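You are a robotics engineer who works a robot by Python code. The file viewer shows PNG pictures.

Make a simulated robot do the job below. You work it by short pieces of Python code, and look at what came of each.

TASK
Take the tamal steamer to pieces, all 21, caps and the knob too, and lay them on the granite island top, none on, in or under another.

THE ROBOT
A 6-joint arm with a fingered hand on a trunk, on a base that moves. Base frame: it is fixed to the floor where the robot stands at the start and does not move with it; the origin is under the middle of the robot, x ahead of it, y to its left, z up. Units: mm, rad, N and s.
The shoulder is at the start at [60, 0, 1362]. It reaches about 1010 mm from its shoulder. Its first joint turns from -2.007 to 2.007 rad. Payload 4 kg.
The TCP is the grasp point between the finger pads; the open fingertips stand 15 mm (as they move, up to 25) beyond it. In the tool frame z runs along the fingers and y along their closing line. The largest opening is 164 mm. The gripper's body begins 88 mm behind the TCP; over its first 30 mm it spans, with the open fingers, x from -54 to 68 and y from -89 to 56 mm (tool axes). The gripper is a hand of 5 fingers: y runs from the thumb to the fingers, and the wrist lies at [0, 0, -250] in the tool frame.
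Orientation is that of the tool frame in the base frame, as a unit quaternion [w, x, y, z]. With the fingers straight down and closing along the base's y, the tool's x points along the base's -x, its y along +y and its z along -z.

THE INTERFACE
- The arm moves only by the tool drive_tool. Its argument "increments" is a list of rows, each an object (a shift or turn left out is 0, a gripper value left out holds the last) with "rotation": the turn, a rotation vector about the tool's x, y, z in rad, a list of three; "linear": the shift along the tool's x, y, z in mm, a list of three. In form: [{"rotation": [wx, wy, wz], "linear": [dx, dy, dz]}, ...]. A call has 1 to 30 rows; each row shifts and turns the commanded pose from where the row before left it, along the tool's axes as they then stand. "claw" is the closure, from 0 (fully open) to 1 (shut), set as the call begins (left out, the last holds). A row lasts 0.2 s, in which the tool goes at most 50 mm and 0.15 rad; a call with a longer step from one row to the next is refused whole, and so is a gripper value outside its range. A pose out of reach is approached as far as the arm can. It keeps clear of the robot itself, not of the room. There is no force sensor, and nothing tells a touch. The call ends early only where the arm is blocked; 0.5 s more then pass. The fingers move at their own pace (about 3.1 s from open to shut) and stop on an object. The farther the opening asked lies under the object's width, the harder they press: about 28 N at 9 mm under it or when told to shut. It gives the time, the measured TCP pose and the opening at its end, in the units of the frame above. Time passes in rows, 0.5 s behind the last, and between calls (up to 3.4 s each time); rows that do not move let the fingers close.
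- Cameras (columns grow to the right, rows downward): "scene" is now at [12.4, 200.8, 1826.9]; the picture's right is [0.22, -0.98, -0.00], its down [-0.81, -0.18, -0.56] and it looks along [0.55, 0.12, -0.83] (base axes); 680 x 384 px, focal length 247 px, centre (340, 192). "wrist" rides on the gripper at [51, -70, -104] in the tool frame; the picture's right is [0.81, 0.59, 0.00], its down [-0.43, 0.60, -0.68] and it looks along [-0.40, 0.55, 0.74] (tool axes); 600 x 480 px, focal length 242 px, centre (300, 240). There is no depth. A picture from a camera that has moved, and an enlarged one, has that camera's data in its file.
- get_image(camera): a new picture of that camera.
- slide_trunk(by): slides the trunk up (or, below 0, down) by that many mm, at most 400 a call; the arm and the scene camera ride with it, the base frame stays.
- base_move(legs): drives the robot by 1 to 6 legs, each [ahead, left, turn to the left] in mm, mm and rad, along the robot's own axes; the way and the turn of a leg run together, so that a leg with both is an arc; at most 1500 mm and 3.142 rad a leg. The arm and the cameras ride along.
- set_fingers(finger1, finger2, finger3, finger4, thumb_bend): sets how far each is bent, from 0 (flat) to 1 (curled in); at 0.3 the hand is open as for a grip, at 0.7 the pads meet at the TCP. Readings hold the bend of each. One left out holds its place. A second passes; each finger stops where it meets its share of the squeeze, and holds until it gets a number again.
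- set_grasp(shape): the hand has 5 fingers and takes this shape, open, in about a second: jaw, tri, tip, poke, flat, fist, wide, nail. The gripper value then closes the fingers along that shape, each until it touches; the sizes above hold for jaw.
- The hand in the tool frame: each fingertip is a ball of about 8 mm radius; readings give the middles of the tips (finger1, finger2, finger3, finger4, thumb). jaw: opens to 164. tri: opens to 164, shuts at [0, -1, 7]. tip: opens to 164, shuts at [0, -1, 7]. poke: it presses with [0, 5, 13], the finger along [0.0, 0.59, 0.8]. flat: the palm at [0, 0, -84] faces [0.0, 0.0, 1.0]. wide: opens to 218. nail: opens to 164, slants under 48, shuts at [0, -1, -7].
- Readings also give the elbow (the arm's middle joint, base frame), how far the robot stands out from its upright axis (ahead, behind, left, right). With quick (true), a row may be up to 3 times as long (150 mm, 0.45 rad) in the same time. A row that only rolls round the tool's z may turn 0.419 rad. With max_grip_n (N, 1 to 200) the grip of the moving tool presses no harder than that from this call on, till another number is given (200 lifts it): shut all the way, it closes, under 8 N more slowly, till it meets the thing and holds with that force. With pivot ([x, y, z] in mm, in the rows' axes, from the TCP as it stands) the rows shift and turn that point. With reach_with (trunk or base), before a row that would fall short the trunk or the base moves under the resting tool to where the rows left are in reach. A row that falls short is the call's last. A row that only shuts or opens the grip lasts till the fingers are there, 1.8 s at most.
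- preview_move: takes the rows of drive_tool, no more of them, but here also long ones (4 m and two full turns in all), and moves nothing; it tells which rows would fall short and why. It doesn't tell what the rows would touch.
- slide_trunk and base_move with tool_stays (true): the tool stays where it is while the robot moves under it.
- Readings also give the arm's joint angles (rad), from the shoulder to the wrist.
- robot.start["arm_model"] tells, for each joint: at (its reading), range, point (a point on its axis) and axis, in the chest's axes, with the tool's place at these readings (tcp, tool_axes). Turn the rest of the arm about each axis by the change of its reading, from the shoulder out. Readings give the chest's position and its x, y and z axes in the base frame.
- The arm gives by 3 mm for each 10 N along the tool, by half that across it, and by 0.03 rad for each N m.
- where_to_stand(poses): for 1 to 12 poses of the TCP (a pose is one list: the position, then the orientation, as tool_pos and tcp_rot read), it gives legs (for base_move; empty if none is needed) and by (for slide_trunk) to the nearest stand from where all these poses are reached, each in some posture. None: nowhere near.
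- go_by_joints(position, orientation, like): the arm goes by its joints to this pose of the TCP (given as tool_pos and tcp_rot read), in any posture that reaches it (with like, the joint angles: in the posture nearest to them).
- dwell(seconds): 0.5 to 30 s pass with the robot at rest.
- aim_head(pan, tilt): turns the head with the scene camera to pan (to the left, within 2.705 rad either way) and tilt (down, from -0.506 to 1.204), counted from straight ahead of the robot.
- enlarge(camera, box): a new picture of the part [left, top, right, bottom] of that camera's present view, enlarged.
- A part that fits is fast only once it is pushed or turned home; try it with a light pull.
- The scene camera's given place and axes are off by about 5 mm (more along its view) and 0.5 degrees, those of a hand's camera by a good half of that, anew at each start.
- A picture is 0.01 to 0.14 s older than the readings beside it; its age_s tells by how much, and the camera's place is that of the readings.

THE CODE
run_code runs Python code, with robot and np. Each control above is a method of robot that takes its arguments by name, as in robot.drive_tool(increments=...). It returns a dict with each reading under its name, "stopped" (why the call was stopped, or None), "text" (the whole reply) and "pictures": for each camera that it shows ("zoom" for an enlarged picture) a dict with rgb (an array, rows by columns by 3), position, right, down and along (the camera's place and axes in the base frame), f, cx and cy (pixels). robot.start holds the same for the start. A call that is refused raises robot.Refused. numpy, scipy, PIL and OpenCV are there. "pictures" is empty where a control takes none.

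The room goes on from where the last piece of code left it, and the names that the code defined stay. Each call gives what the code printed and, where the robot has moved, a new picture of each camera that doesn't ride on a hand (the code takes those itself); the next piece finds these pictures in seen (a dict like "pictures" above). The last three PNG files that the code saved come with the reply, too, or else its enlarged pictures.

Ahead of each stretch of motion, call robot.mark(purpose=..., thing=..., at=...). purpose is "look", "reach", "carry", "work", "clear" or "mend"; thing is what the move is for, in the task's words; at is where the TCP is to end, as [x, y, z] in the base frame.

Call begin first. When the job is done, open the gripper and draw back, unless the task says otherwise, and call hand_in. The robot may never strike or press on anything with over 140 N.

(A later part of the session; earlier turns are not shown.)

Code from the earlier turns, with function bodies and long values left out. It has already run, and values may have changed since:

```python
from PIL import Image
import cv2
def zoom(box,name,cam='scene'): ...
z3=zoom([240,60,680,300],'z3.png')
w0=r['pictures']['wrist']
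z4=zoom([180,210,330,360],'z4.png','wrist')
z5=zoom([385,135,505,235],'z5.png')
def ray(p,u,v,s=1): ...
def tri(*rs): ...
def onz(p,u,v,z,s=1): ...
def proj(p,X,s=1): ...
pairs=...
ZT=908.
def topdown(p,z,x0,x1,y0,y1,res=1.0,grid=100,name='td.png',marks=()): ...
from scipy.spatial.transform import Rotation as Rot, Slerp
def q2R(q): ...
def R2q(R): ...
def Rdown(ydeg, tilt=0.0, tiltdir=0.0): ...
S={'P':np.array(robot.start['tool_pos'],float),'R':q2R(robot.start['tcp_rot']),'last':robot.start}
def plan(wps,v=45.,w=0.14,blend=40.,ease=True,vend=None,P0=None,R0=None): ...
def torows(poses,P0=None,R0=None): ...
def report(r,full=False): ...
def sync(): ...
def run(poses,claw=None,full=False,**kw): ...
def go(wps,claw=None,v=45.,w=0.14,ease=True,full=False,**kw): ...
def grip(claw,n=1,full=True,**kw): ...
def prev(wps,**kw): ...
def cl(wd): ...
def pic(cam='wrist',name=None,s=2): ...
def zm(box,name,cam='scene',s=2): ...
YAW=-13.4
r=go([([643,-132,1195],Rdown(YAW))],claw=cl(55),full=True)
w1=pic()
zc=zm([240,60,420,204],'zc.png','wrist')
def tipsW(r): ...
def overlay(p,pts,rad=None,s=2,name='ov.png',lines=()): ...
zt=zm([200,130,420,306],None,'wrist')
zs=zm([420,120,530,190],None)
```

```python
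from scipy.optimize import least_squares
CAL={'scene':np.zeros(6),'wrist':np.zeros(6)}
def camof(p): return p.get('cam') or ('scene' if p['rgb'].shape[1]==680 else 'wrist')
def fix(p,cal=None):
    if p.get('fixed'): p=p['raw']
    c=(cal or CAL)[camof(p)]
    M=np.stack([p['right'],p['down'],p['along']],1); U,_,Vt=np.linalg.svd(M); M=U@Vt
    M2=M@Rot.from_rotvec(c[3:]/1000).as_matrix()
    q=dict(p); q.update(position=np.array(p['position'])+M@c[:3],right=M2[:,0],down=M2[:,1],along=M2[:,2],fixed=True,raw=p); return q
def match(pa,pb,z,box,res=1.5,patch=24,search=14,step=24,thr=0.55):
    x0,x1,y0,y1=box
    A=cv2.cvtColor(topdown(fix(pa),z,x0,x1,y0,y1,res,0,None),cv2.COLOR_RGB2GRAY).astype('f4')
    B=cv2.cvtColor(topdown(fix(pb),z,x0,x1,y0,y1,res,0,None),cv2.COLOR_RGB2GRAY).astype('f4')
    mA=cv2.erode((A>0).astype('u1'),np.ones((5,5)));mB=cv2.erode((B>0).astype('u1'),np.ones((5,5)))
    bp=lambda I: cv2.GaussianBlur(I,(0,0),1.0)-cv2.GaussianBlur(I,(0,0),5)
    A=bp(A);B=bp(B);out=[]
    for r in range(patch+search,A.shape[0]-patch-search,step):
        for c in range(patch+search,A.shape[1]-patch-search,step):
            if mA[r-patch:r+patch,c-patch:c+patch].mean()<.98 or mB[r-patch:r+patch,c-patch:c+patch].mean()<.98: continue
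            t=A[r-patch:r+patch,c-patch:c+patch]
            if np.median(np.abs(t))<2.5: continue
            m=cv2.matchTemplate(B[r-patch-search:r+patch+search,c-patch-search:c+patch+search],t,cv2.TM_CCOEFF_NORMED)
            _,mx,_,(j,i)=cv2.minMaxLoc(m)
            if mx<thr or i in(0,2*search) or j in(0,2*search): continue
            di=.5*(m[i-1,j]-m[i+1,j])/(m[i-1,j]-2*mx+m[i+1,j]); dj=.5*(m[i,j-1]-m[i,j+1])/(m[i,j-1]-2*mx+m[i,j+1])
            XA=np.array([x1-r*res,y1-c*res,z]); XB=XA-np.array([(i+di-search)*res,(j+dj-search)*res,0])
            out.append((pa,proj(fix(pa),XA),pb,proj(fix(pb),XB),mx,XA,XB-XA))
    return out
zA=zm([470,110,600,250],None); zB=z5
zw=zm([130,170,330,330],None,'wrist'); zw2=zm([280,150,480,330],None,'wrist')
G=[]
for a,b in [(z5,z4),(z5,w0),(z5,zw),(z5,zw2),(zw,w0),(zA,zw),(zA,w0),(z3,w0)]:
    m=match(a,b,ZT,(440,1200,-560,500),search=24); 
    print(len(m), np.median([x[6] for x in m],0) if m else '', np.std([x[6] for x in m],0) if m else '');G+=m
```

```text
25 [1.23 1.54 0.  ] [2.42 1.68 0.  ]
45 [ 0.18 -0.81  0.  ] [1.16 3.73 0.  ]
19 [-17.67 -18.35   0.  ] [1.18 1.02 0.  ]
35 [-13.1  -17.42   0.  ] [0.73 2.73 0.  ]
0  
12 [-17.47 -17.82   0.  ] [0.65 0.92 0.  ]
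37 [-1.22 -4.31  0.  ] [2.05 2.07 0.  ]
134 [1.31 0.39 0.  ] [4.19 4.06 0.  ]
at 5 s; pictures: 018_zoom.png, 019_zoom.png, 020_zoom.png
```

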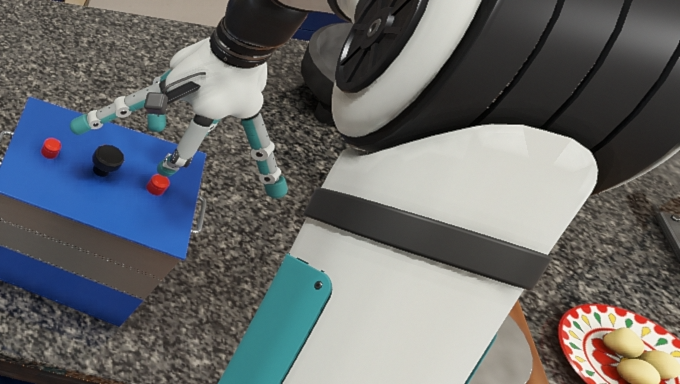

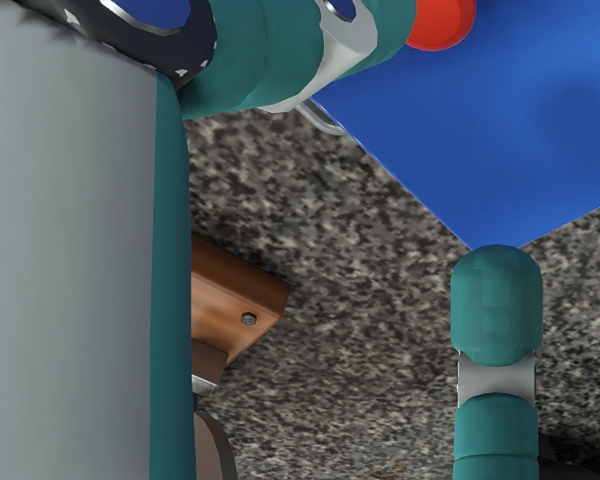

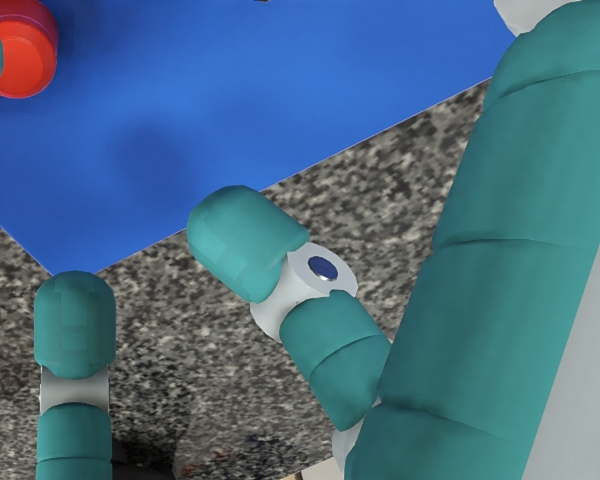

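```python
T1=tipsW(S['last'])
KN=[(zs,(292/2,395/2),T1[0],1.5),(zs,(605/2,384/2),T1[1],1.5),(zs,(1085/2,645/2),T1[3],1.5),(zs,(642/2,563/2),T1[4],2),
    (zt,(522/2,742/2),T1[2],1.5),(zt,(838/2,578/2),T1[1],1.5),(zt,(275/2,225/2),T1[4],2.5)]
PT={k:[(z5,np.array(a)/2),(z4,np.array(b)/2)] for k,(a,b) in pairs.items()}
PT['capR'].append((zc,np.array([222,764])/2)); PT['knob'].append((zc,np.array([875,372])/2)); PT['lidNR'].append((w1,np.array([238,187])/2))
def posekey(p): return (camof(p),)+tuple(np.round(p['position'],1))+tuple(np.round(p['along'],3))
def BA(G,PT,KN,z0=908.,verbose=True,sp=0.5,sr=2.0):
    pics={}
    for g in G: pics[id(g[0])]=g[0]; pics[id(g[2])]=g[2]
    for v in PT.values():
        for p,_ in v: pics[id(p)]=p
    for k in KN: pics[id(k[0])]=k[0]
    keys=sorted({posekey(p) for p in pics.values()}); ki={k:i for i,k in enumerate(keys)}
    grp={}
    for g in G: grp.setdefault((id(g[0]),id(g[2])),[]).append((g[1],g[3]))
    grp={k:(np.array([a for a,b in v]),np.array([b for a,b in v])) for k,v in grp.items()}
    def rays(p,uv):
        d=np.outer((uv[:,0]-p['cx'])/p['f'],p['right'])+np.outer((uv[:,1]-p['cy'])/p['f'],p['down'])+p['along']; return d
    def F(x,show=False):
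        fx={}
        for i,p in pics.items():
            n=x[13+6*ki[posekey(p)]:19+6*ki[posekey(p)]]
            fx[i]=fix(p,{'scene':x[:6]+n,'wrist':x[6:12]+n})
        res=[x[:3]/5,x[3:6]/8.7,x[6:9]/3,x[9:12]/5,(x[13:].reshape(-1,6)/np.array([sp]*3+[sr]*3)).ravel()]
        for (a,b),(ua,ub) in grp.items():
            A=rays(fx[a],ua);B=rays(fx[b],ub)
            XA=fx[a]['position']+A*((x[12]-fx[a]['position'][2])/A[:,2])[:,None]; XB=fx[b]['position']+B*((x[12]-fx[b]['position'][2])/B[:,2])[:,None]
            e=(XA-XB)[:,:2]
            if show: print(' grp',len(e),np.median(e,0),np.median(np.abs(e),0))
            e=e/np.sqrt(1+(e/2)**2)**.9
            res.append(e.ravel()/(0.5*max(1,np.sqrt(len(e)/10))))
        for k,v in PT.items():
            rs=[ray(fx[id(p)],*uv) for p,uv in v]; X,e=tri(*rs)
            if show: print(k,X,e)
            for o,d in rs: res.append(np.cross(X-o,d)/0.8)
        for p,uv,X,s in KN:
            o,d=ray(fx[id(p)],*uv); e=np.cross(X-o,d); res.append(e/s)
            if show: print(' kn',np.linalg.norm(e).round(1),end='')
        return np.concatenate(res)
    x0=np.zeros(13+6*len(keys)); x0[:6]=CAL['scene'];x0[6:12]=CAL['wrist'];x0[12]=z0
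    s=least_squares(F,x0); x=s.x
    if verbose:
        F(x,True); sd=np.sqrt(np.diag(np.linalg.inv(s.jac.T@s.jac)))
        print('\nscene',x[:6],sd[:6],'\nwrist',x[6:12],sd[6:12],'\nz',x[12],sd[12],'\nnuis',x[13:].reshape(-1,6))
    return x
x=BA(G,PT,KN)
```

```text
grp 25 [0.07 0.  ] [0.13 0.06]
 grp 45 [0.   0.09] [0.09 0.11]
 grp 19 [0.07 0.07] [0.09 0.09]
 grp 35 [-0.04 -0.08] [0.08 0.11]
 grp 12 [-0.03  0.07] [0.16 0.16]
 grp 37 [-0.05  0.  ] [0.11 0.1 ]
 grp 134 [-0.15 -0.02] [0.19 0.11]
lidNR [ 525.88 -167.72 1118.12] [0.4, 0.4, 0.1]
lidFR [ 704.18 -211.74 1119.12] [0.5, 0.5]
lidNL [ 584.07   68.61 1118.93] [0.2, 0.2]
lidFL [ 762.05   25.14 1119.81] [0.1, 0.1]
botNR [ 529.76 -165.58  920.61] [0.2, 0.2]
b/gNR [ 529.08 -164.95 1004.61] [0.7, 0.7]
seamNR [ 528.71 -165.4  1061.19] [0.3, 0.3]
botNL [585.26  64.76 921.32] [1.2, 1.2]
bgNL [ 586.66   64.86 1003.47] [0.6, 0.6]
capR [ 628.39 -138.87 1137.68] [0.4, 0.3, 0.6]
capL [ 661.05   -3.6  1137.94] [0.2, 0.2]
knob [ 644.83  -70.48 1152.12] [0.2, 0.6, 0.5]
 kn 1.1 kn 1.4 kn 2.6 kn 3.1 kn 0.7 kn 1.4 kn 2.6
scene [ 5.01  0.85  0.74 -4.58  5.16  5.21] [1.99 1.73 2.84 1.74 2.35 2.86] 
wrist [ 1.94 -0.84  4.53 -0.21  5.    1.51] [0.89 0.74 1.43 1.45 2.4  2.48] 
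z 919.4265358178118 1.3172444242089891 
nuis [[ 0.01  0.05 -0.14  0.05  0.1   0.24]
 [ 0.04 -0.04  0.15 -0.29  0.17  0.03]
 [ 0.12  0.01 -0.01  0.5   1.43  0.29]
 [-0.07 -0.04  0.13 -0.53 -0.63 -0.05]]
at 5 s; pictures: none, as the robot has not moved
```

```python
CAL['scene']=x[:6].copy();CAL['wrist']=x[6:12].copy();ZT=920.
_pic,_zm=pic,zm
def pic(cam='wrist',name=None,s=2): return fix(_pic(cam,name,s))
def zm(box,name,cam='scene',s=2): return fix(_zm(box,name,cam,s))
robot.mark(purpose='reach',thing='right red cap',at=[628.4,-138.9,1137.5])
r=go([([628.4,-138.9,1165],None,25),([628.4,-138.9,1137.5],None,15)],claw=cl(40),full=True)
w2=zm([220,150,380,278],'w2.png','wrist')
print(proj(w2,[628.4,-138.9,1138],2))
r=grip(1.0,max_grip_n=20)
w3=zm([220,150,380,278],'w3.png','wrist')
s3=zm([400,130,510,200],'s3.png')
```

```text
t 6.3 pos [ 629.8 -139.2 1137.5] err [ 1.4 -0.3  0. ] rerr [-0.002, 0.003, 0.003] w 40.9 stop None
 q [0.241, 0.663, 0.0, 1.6, -0.003, 0.88, -0.007] tips [[112.9, -36.6, -11.0], [15.6, 21.6, 6.1], [-15.7, 22.0, 5.7], [-112.6, -37.4, -10.1], [0.3, -27.1, 6.1]] bend [0.0, 0.61, 0.61, 0.0, 0.6] base [-4.7, 4.1, -0.001] trunk [-890.0, 100.0]
[568.32 597.6 ]
t 7.0 pos [ 628.9 -138.4 1138.3] err [0.5 0.5 0.8] rerr [-0.001, 0.002, 0.003] w 23.4 stop None
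 q [0.241, 0.661, 0.0, 1.599, -0.002, 0.881, -0.007] tips [[112.9, -36.6, -11.0], [12.5, 16.5, 7.1], [-12.3, 17.5, 7.2], [-112.6, -37.4, -10.1], [-0.2, -20.1, 7.4]] bend [0.0, 0.63, 0.63, 0.0, 0.65] base [-4.7, 4.1, -0.001] trunk [-890.0, 100.0]
at 7 s; pictures: scene, w2.png, w3.png, s3.png
```

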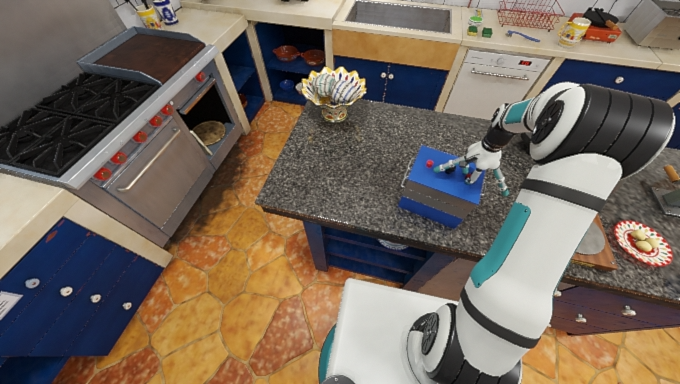

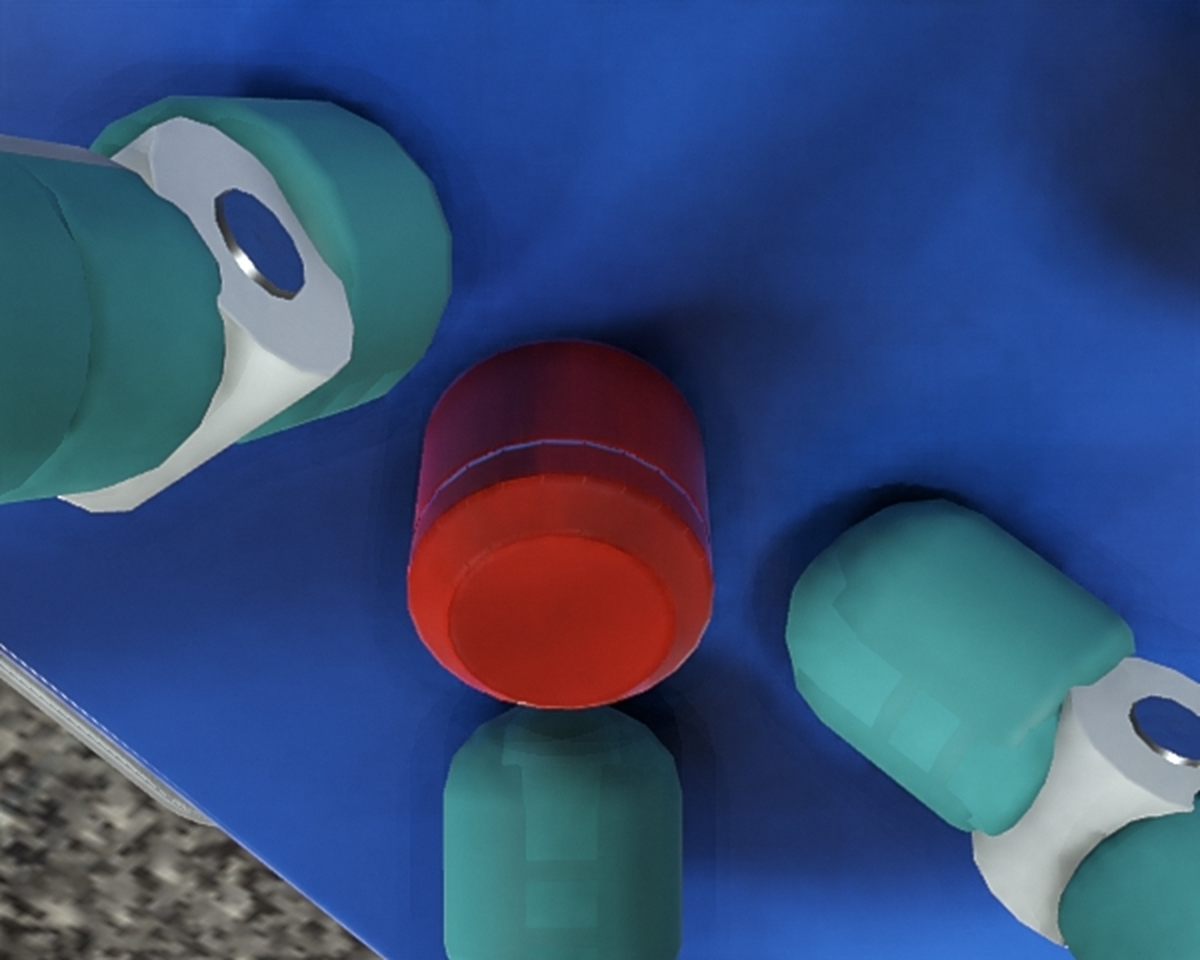

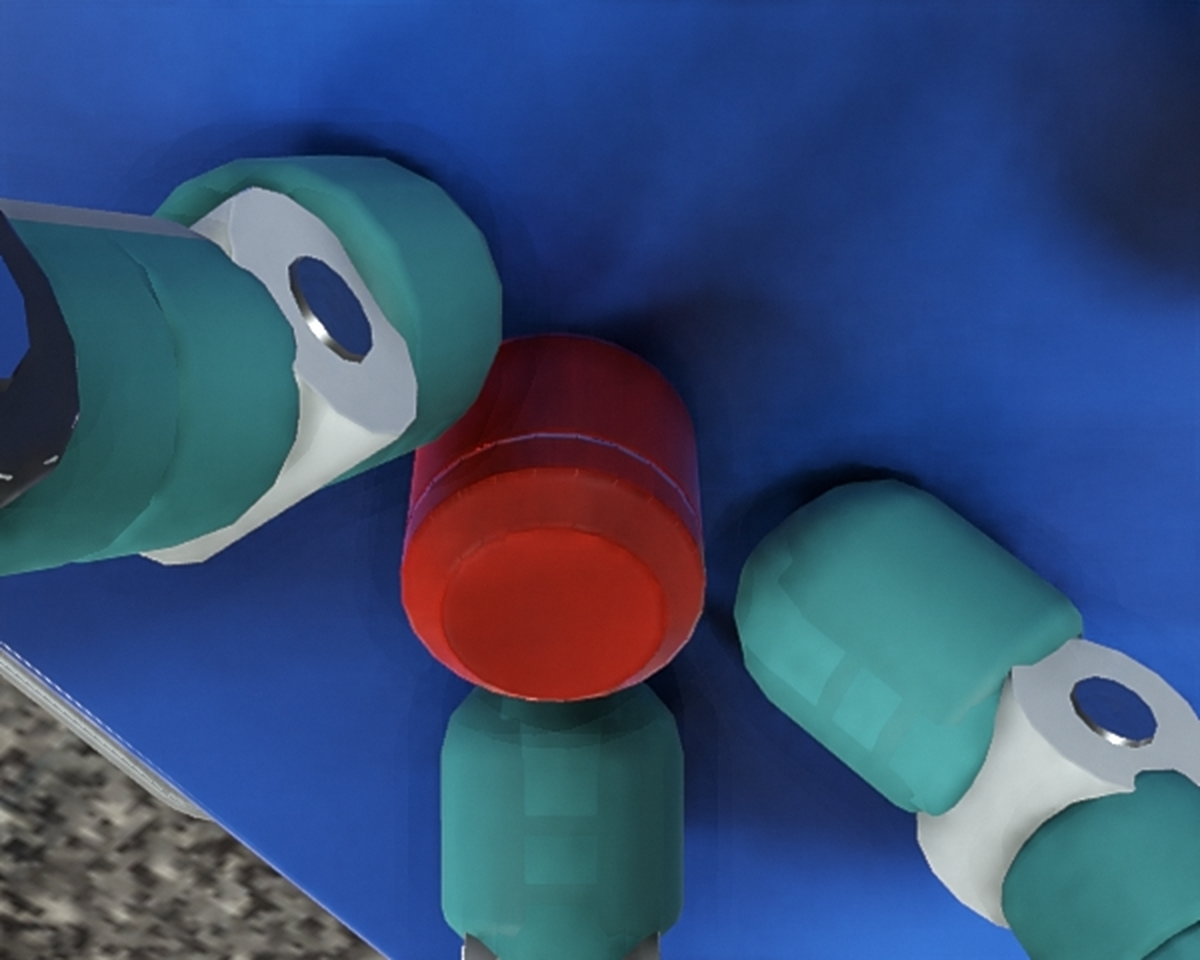

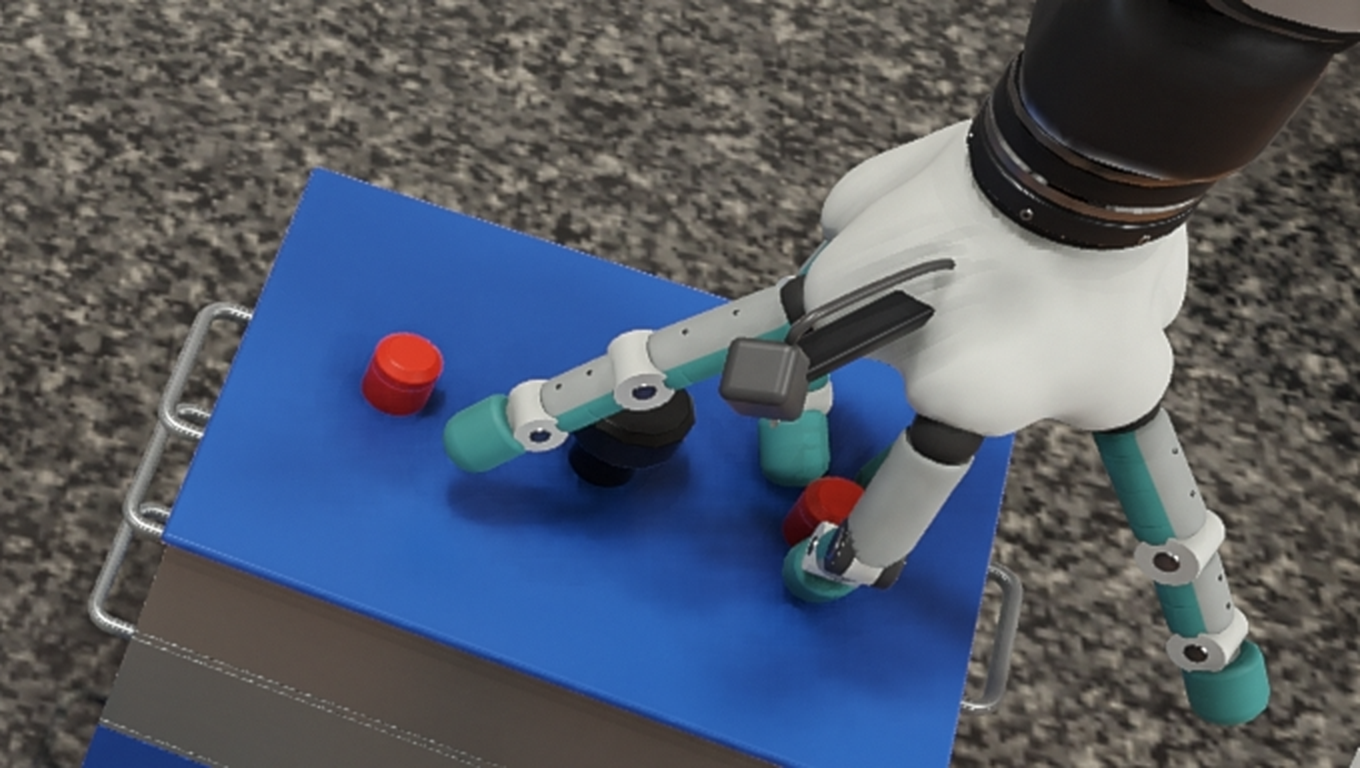

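```python
robot.mark(purpose='work',thing='right red cap',at=[628.4,-138.9,1146])
P=S['P'].copy();R=S['R']
r=run([(P,R)]+[(P+[0,0,d],R) for d in (2,5,8)],full=True)
w3=zm([220,150,380,278],'w3.png','wrist')
s3=zm([400,130,510,200],'s3.png')
```

```text
t 8.7 pos [ 627.9 -139.5 1145.3] err [-0.5 -0.6 -0.2] rerr [-0.004, 0.005, 0.003] w 16.0 stop None
 q [0.241, 0.649, 0.0, 1.597, -0.003, 0.895, -0.009] tips [[90.9, -29.7, 4.7], [9.9, 13.3, 6.3], [-8.3, 12.4, 5.9], [-91.0, -30.1, 3.9], [0.1, -16.6, 6.0]] bend [0.25, 0.66, 0.67, 0.25, 0.66] base [-4.7, 4.1, -0.001] trunk [-890.0, 100.0]
at 9 s; pictures: scene, w3.png, s3.png
```

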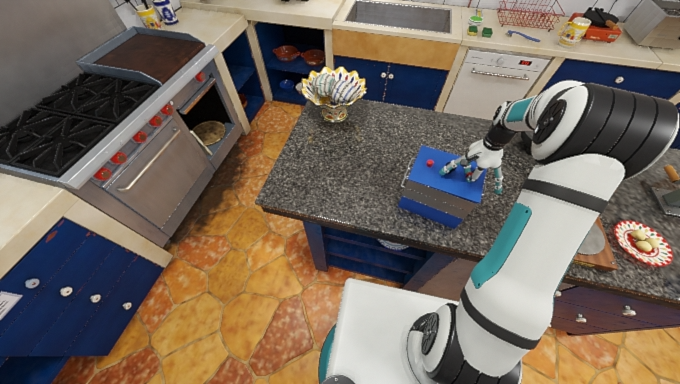

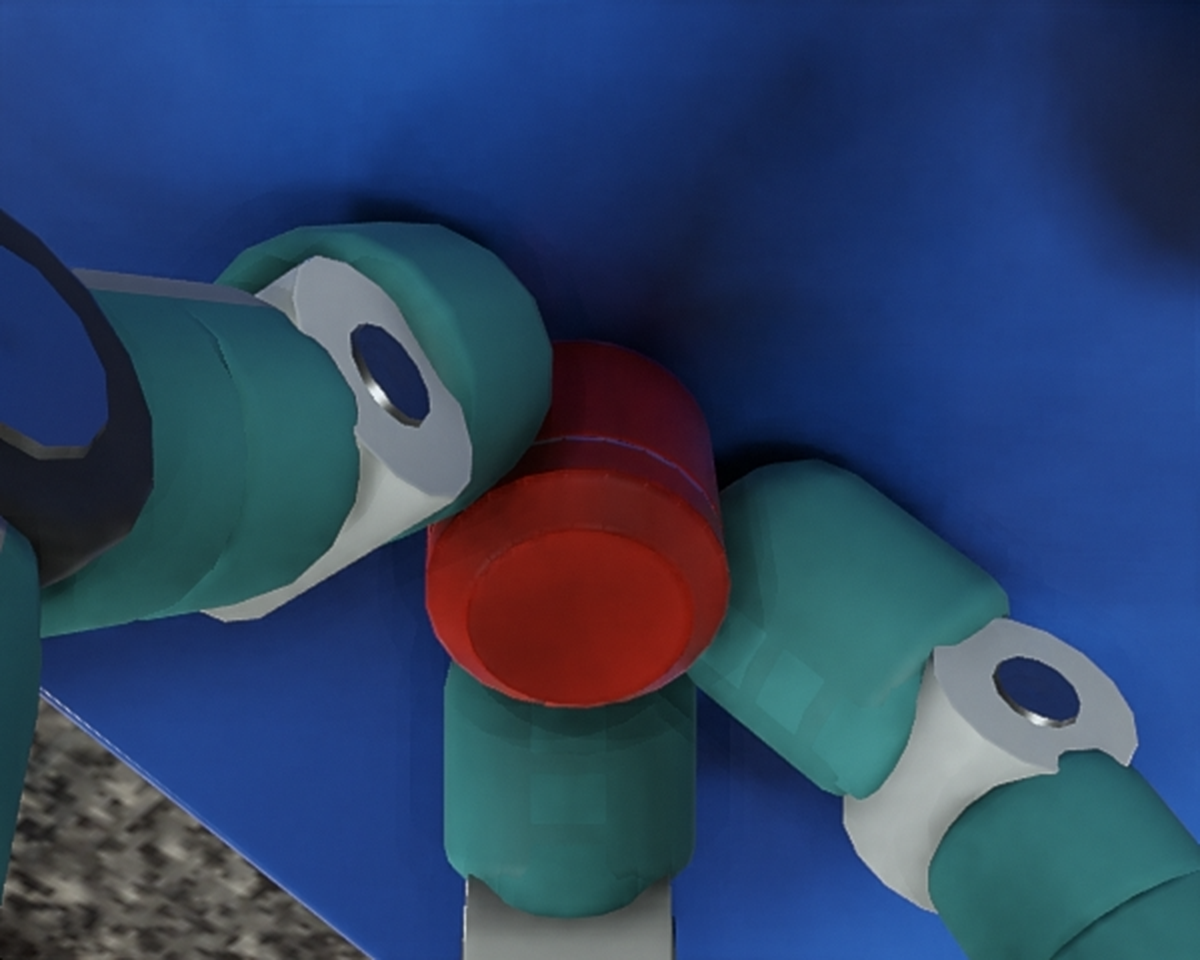

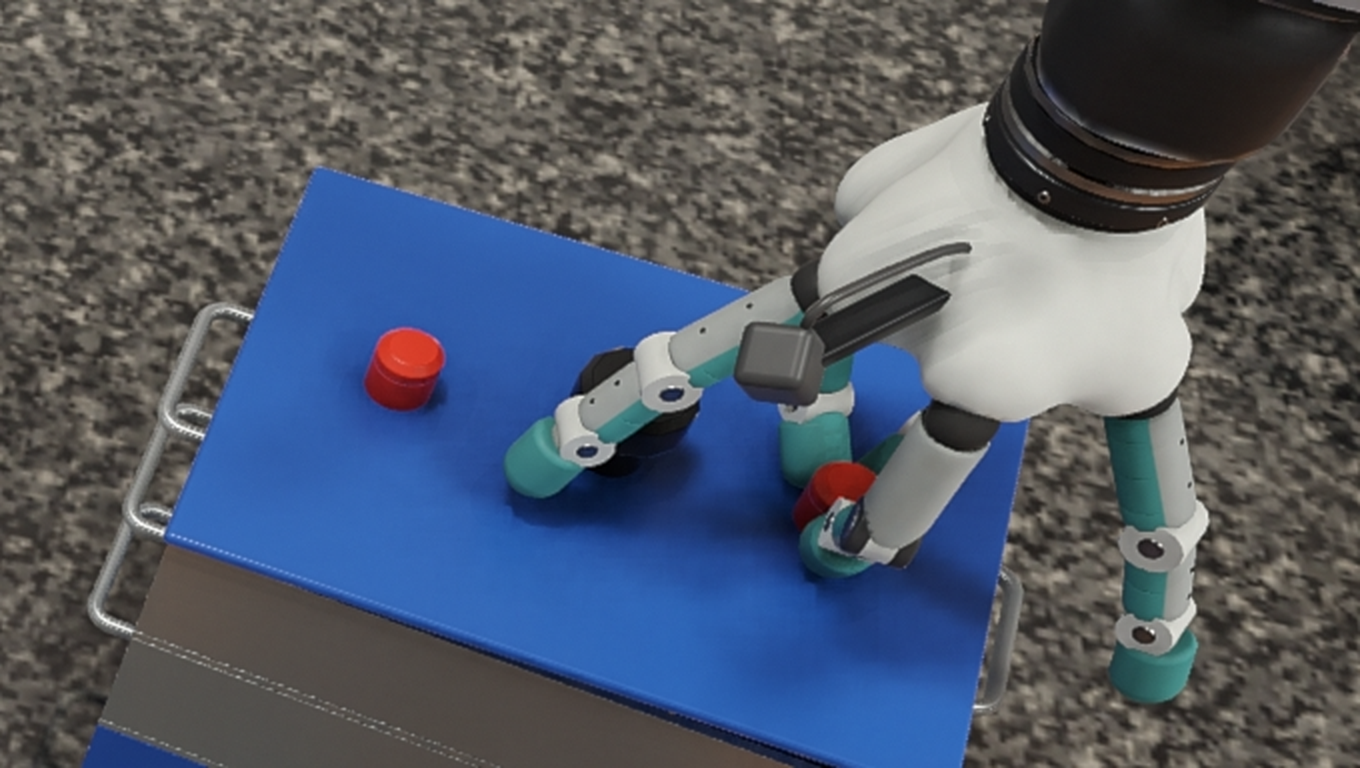

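```python
robot.mark(purpose='work',thing='right red cap',at=[628.4,-138.9,1139])
C=np.array([628.4,-138.9,1138.5])
def turn(C,a0,a1,dz,step=14.):
    n=int(np.ceil(abs(a1-a0)/step)); 
    f=np.ones(n); 
    if n>3: f[0]=f[-1]=.6
    f=np.cumsum(f)/f.sum()
    return [(C+[0,0,dz*t],Rdown(a0+(a1-a0)*t)) for t in f]
r=run([(C+[0,0,3],S['R']),(C,S['R'])]+turn(C,YAW,YAW+90,1.0,12),full=True)
w3=zm([220,150,380,278],'w3.png','wrist')
s3=zm([400,130,510,200],'s3.png')
```

```text
t 11.2 pos [ 630.8 -139.1 1139.5] err [ 2.4 -0.2  0. ] rerr [0.001, 0.006, 0.003] w 16.4 stop None
 q [0.241, 0.658, 0.0, 1.597, 0.0, 0.888, -1.578] tips [[90.5, -30.6, 5.5], [7.9, 14.1, 6.6], [-11.8, 10.0, 6.0], [-90.0, -28.4, 5.0], [-0.3, -14.6, 5.6]] bend [0.26, 0.66, 0.67, 0.26, 0.66] base [-4.7, 4.1, -0.001] trunk [-890.0, 100.0]
at 11 s; pictures: scene, w3.png, s3.png
```

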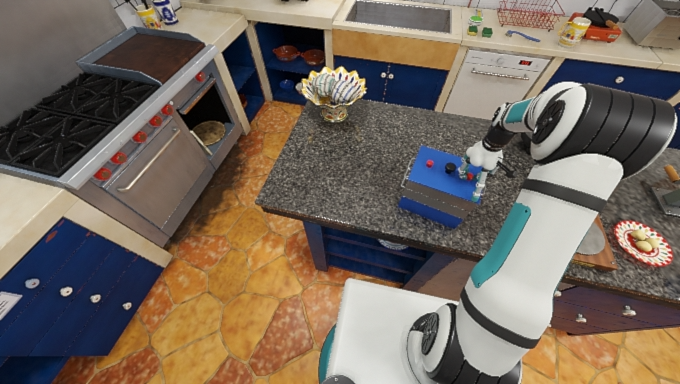

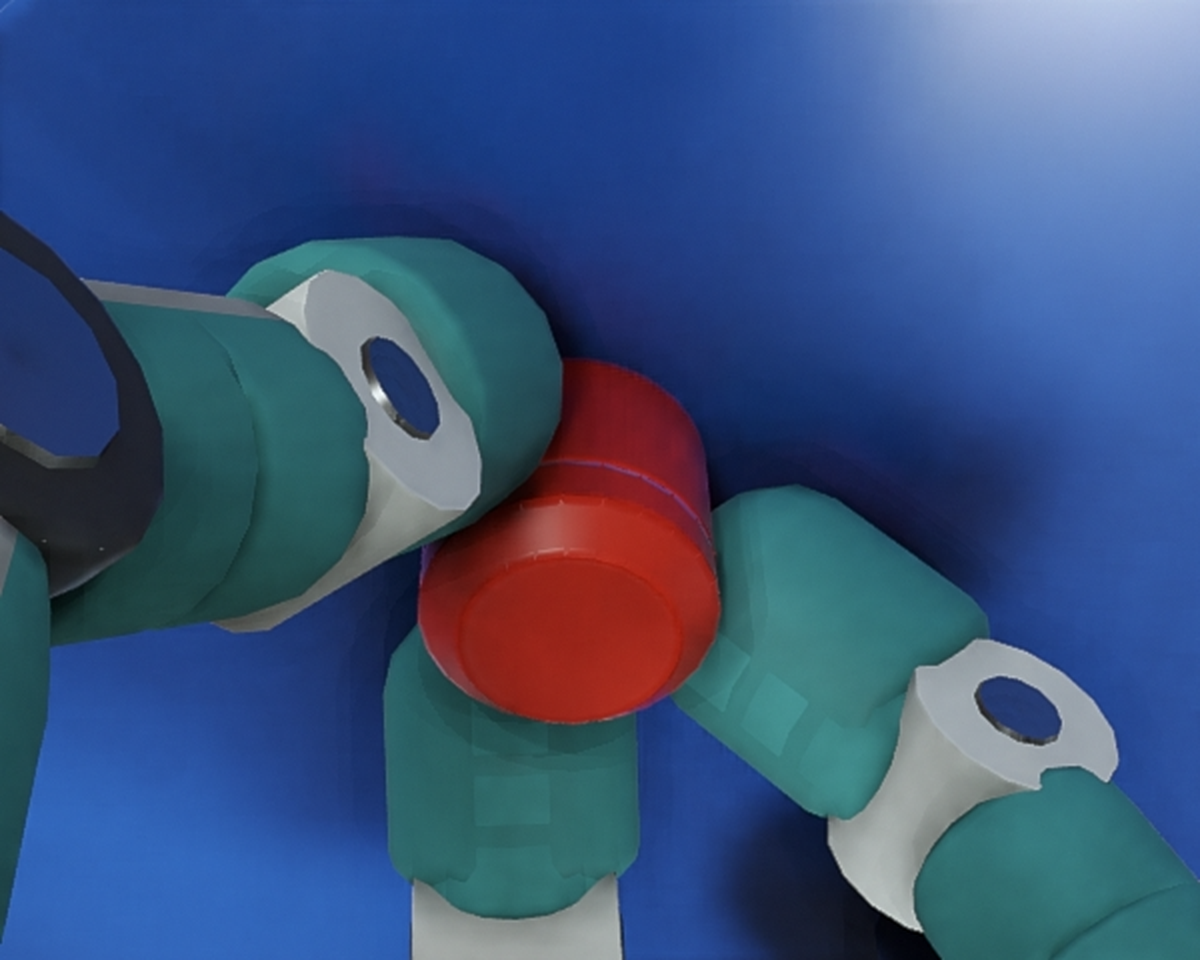

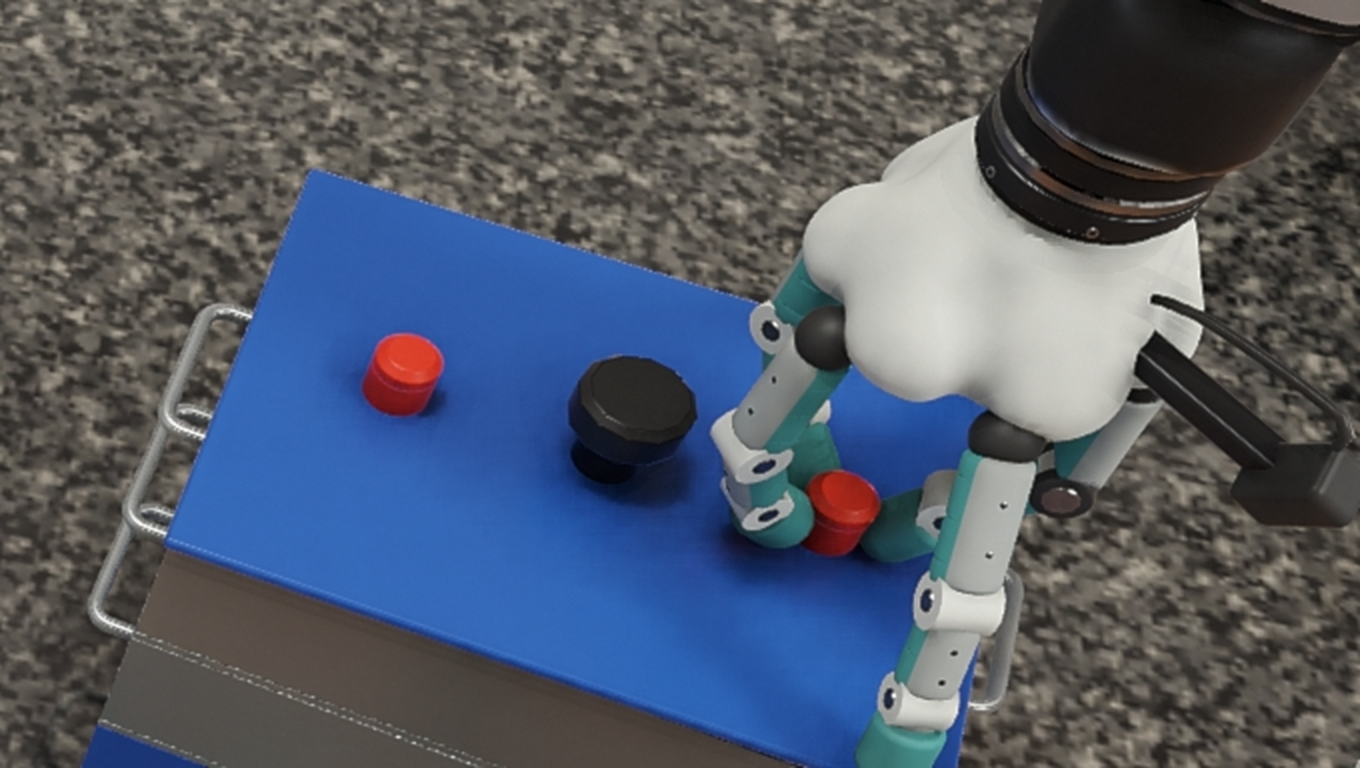

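```python
wa=zm([262,190,330,250],'wa.png','wrist')
sa=zm([455,165,483,187],'sa.png')
sb=zm([416,152,444,174],'sb.png')
print(sa['f'],wa['f'])
print(proj(sa,[628.4,-138.9,1137.7],2),proj(sb,[661,-3.6,1137.9],2))
```

```text
3945.5 1936.6
[696.13 377.57] [689.88 372.87]
at 11 s; pictures: wa.png, sa.png, sb.png
```

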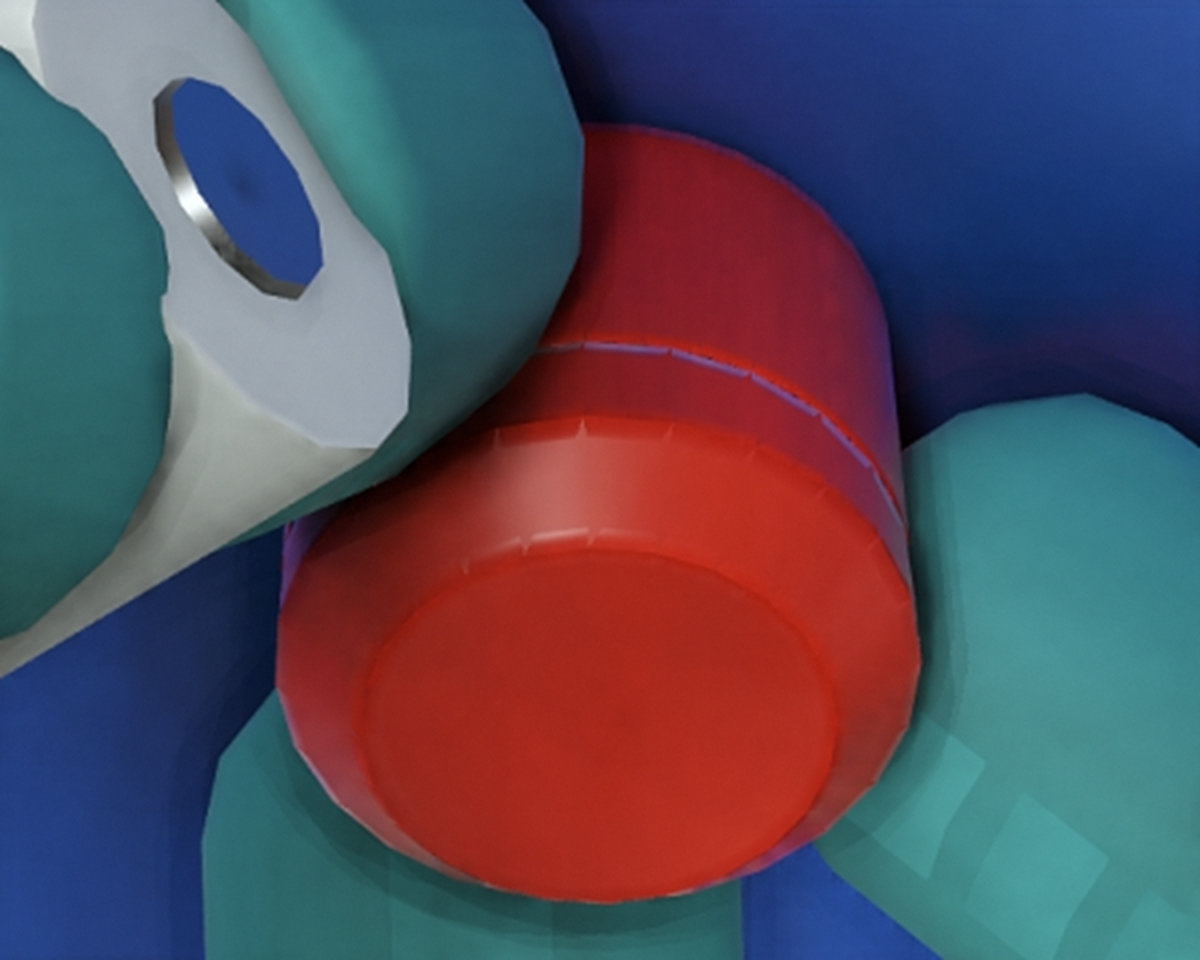

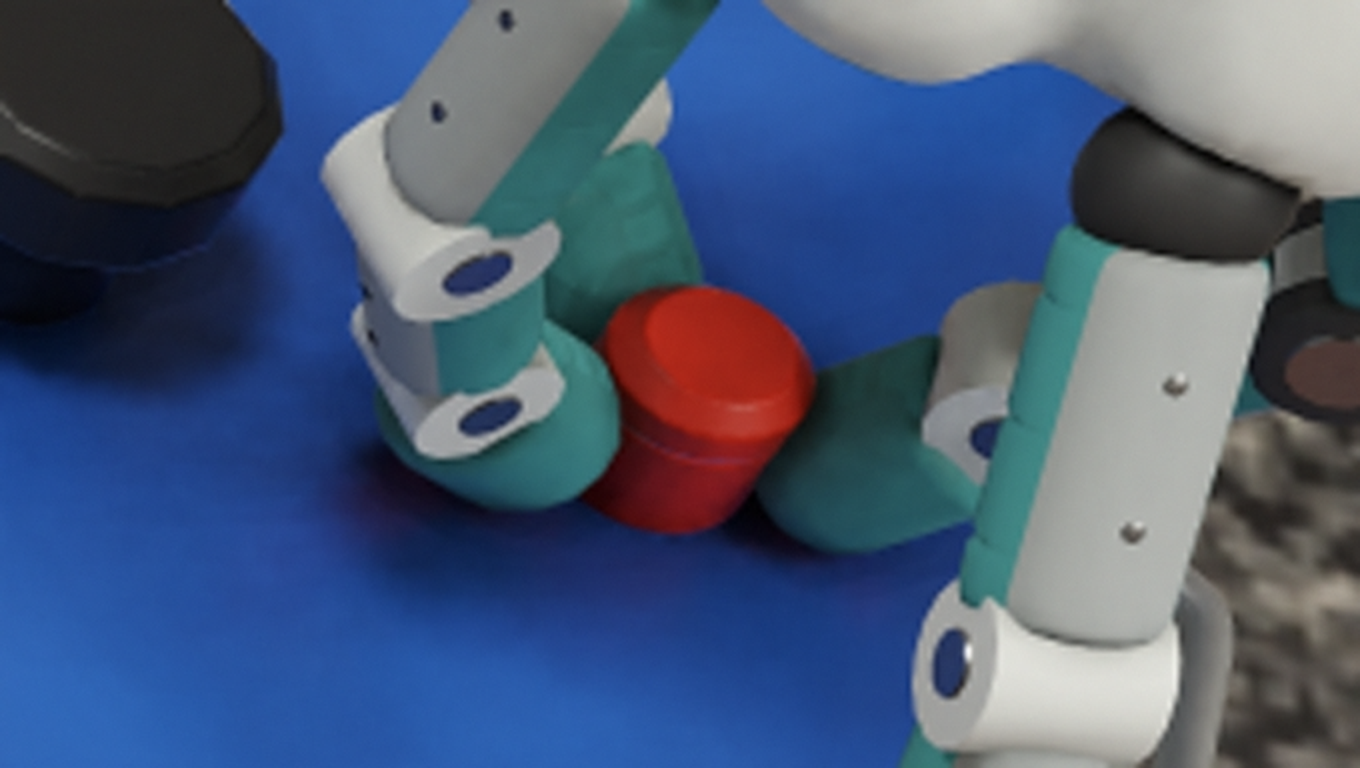

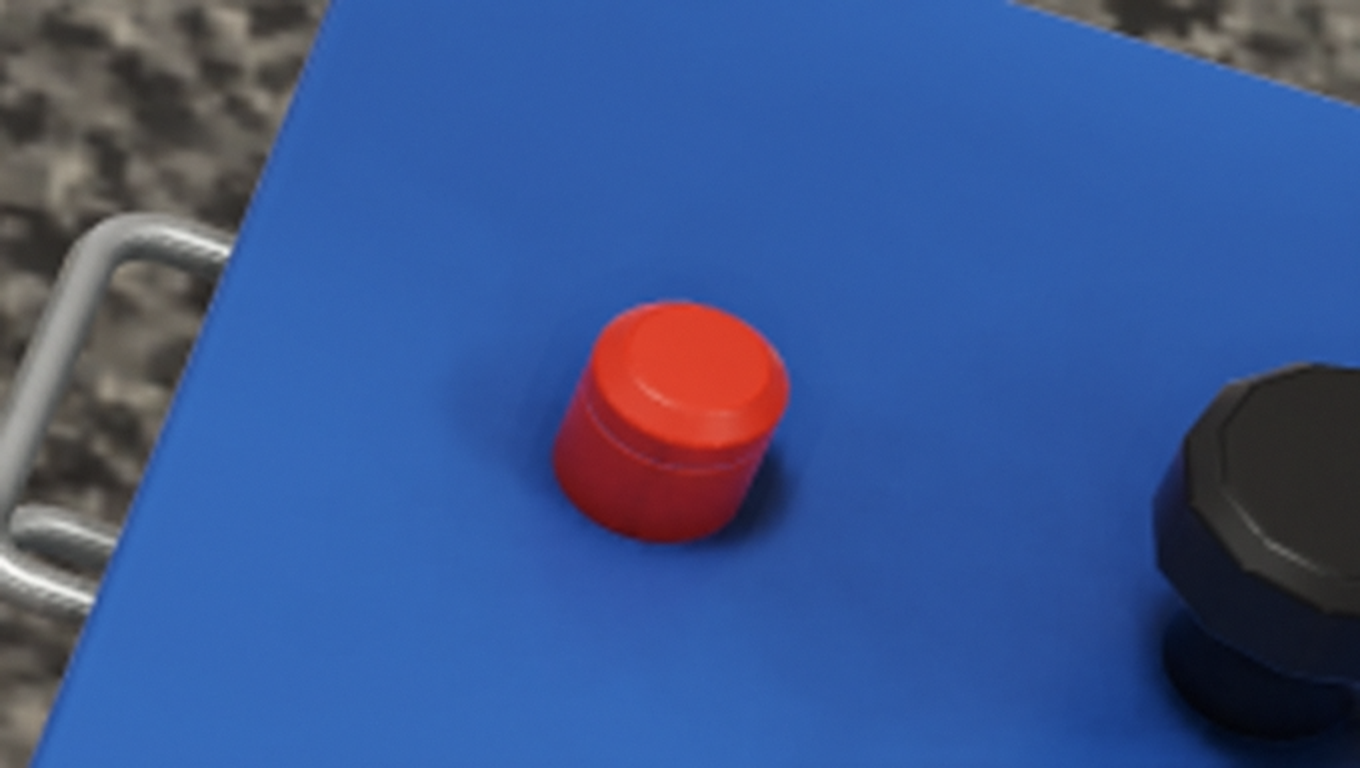

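```python
C=S['P'].copy()
r=run(turn(C,YAW+90,YAW+97,0.0,12),full=True)
wb=zm([262,190,330,250],'wb.png','wrist')
s4=zm([400,130,510,200],'s4.png')
```

```text
t 11.9 pos [ 630.8 -139.4 1139.6] err [ 2.4 -0.5  0.1] rerr [0.002, -0.0, 0.002] w 16.3 stop None
 q [0.243, 0.656, 0.0, 1.6, 0.003, 0.885, -1.705] tips [[90.5, -30.6, 5.5], [11.0, 13.0, 7.2], [-8.2, 10.6, 5.7], [-90.0, -28.4, 5.0], [-0.3, -14.6, 5.6]] bend [0.26, 0.66, 0.67, 0.26, 0.66] base [-4.7, 4.1, -0.001] trunk [-890.0, 100.0]
at 12 s; pictures: scene, wb.png, s4.png
```

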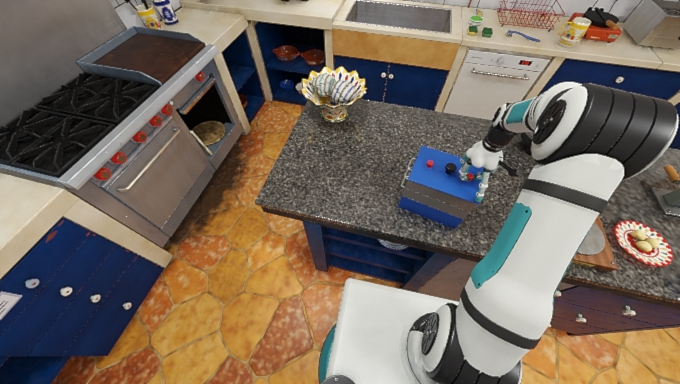

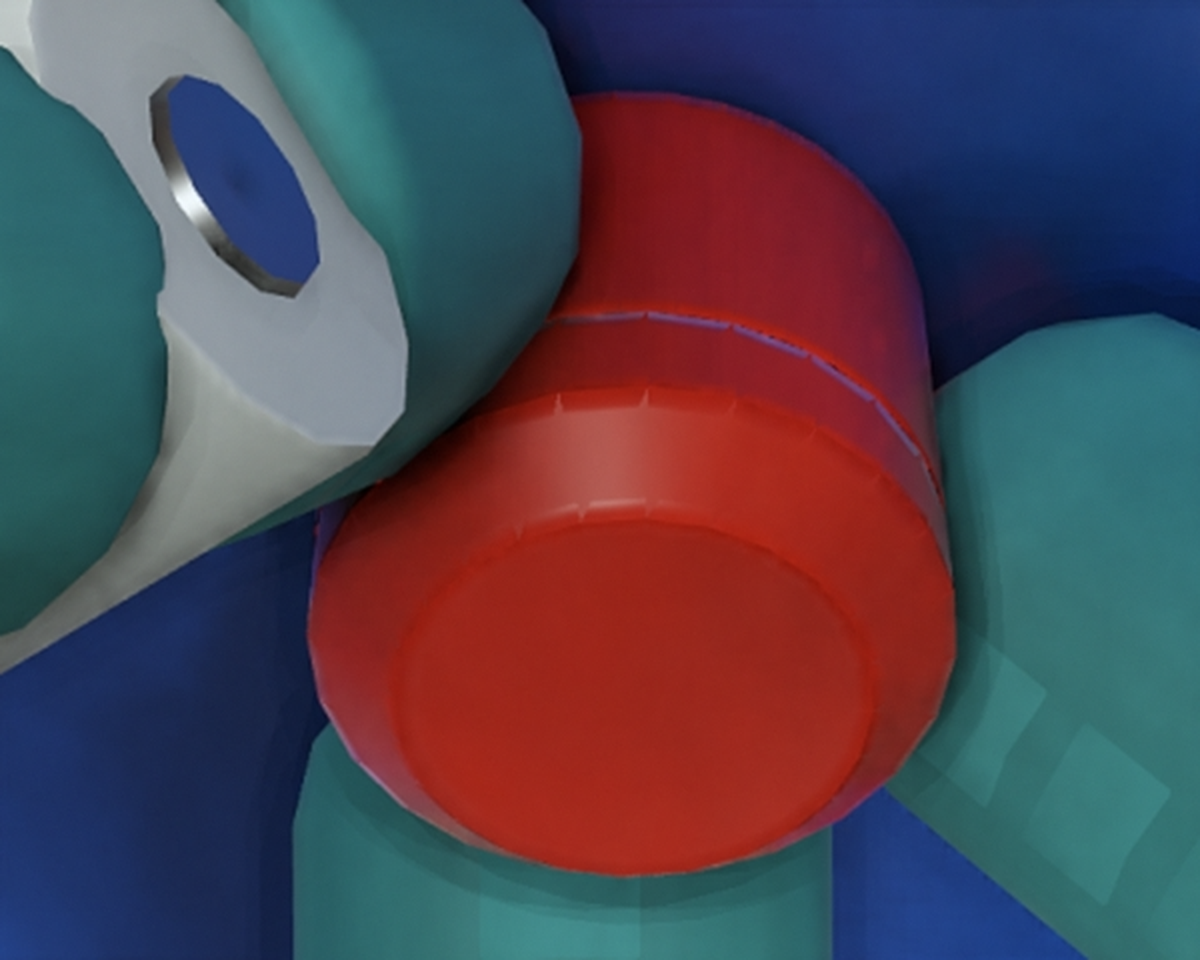

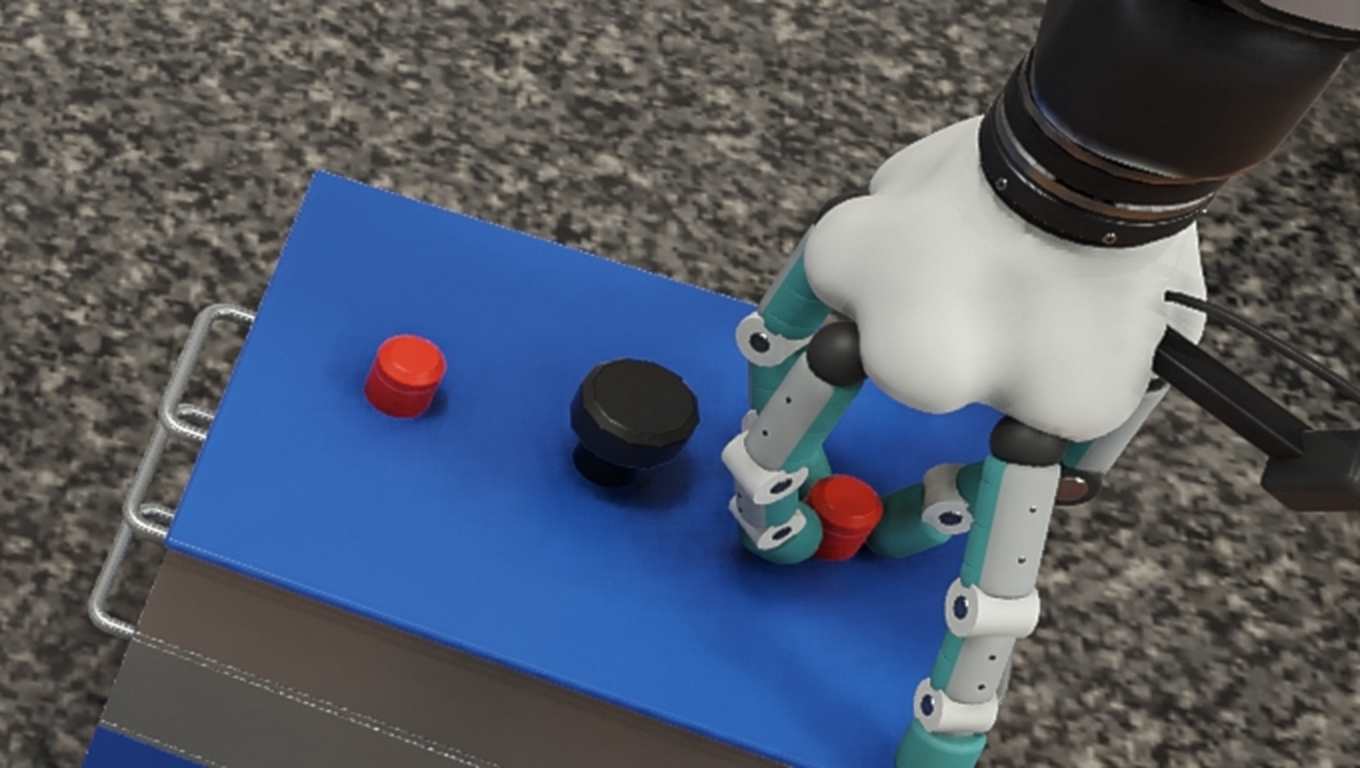

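```python
P=S['P'].copy();R=S['R']
r=run([(P+[0,0,d],R) for d in (3,6)],full=True)
wc=zm([262,190,330,250],'wb.png','wrist')
s5=zm([400,130,510,200],'s4.png')
```

```text
t 12.8 pos [ 630.  -139.2 1146.1] err [ 1.6 -0.3  0.6] rerr [-0.0, -0.002, 0.004] w 16.4 stop None
 q [0.243, 0.644, 0.0, 1.604, 0.002, 0.89, -1.705] tips [[90.5, -30.6, 5.5], [13.5, 12.0, 7.3], [-6.0, 13.1, 6.2], [-90.0, -28.4, 5.0], [-0.4, -14.6, 6.8]] bend [0.26, 0.65, 0.67, 0.26, 0.66] base [-4.7, 4.1, -0.001] trunk [-890.0, 100.0]
at 13 s; pictures: scene, wb.png, s4.png
```

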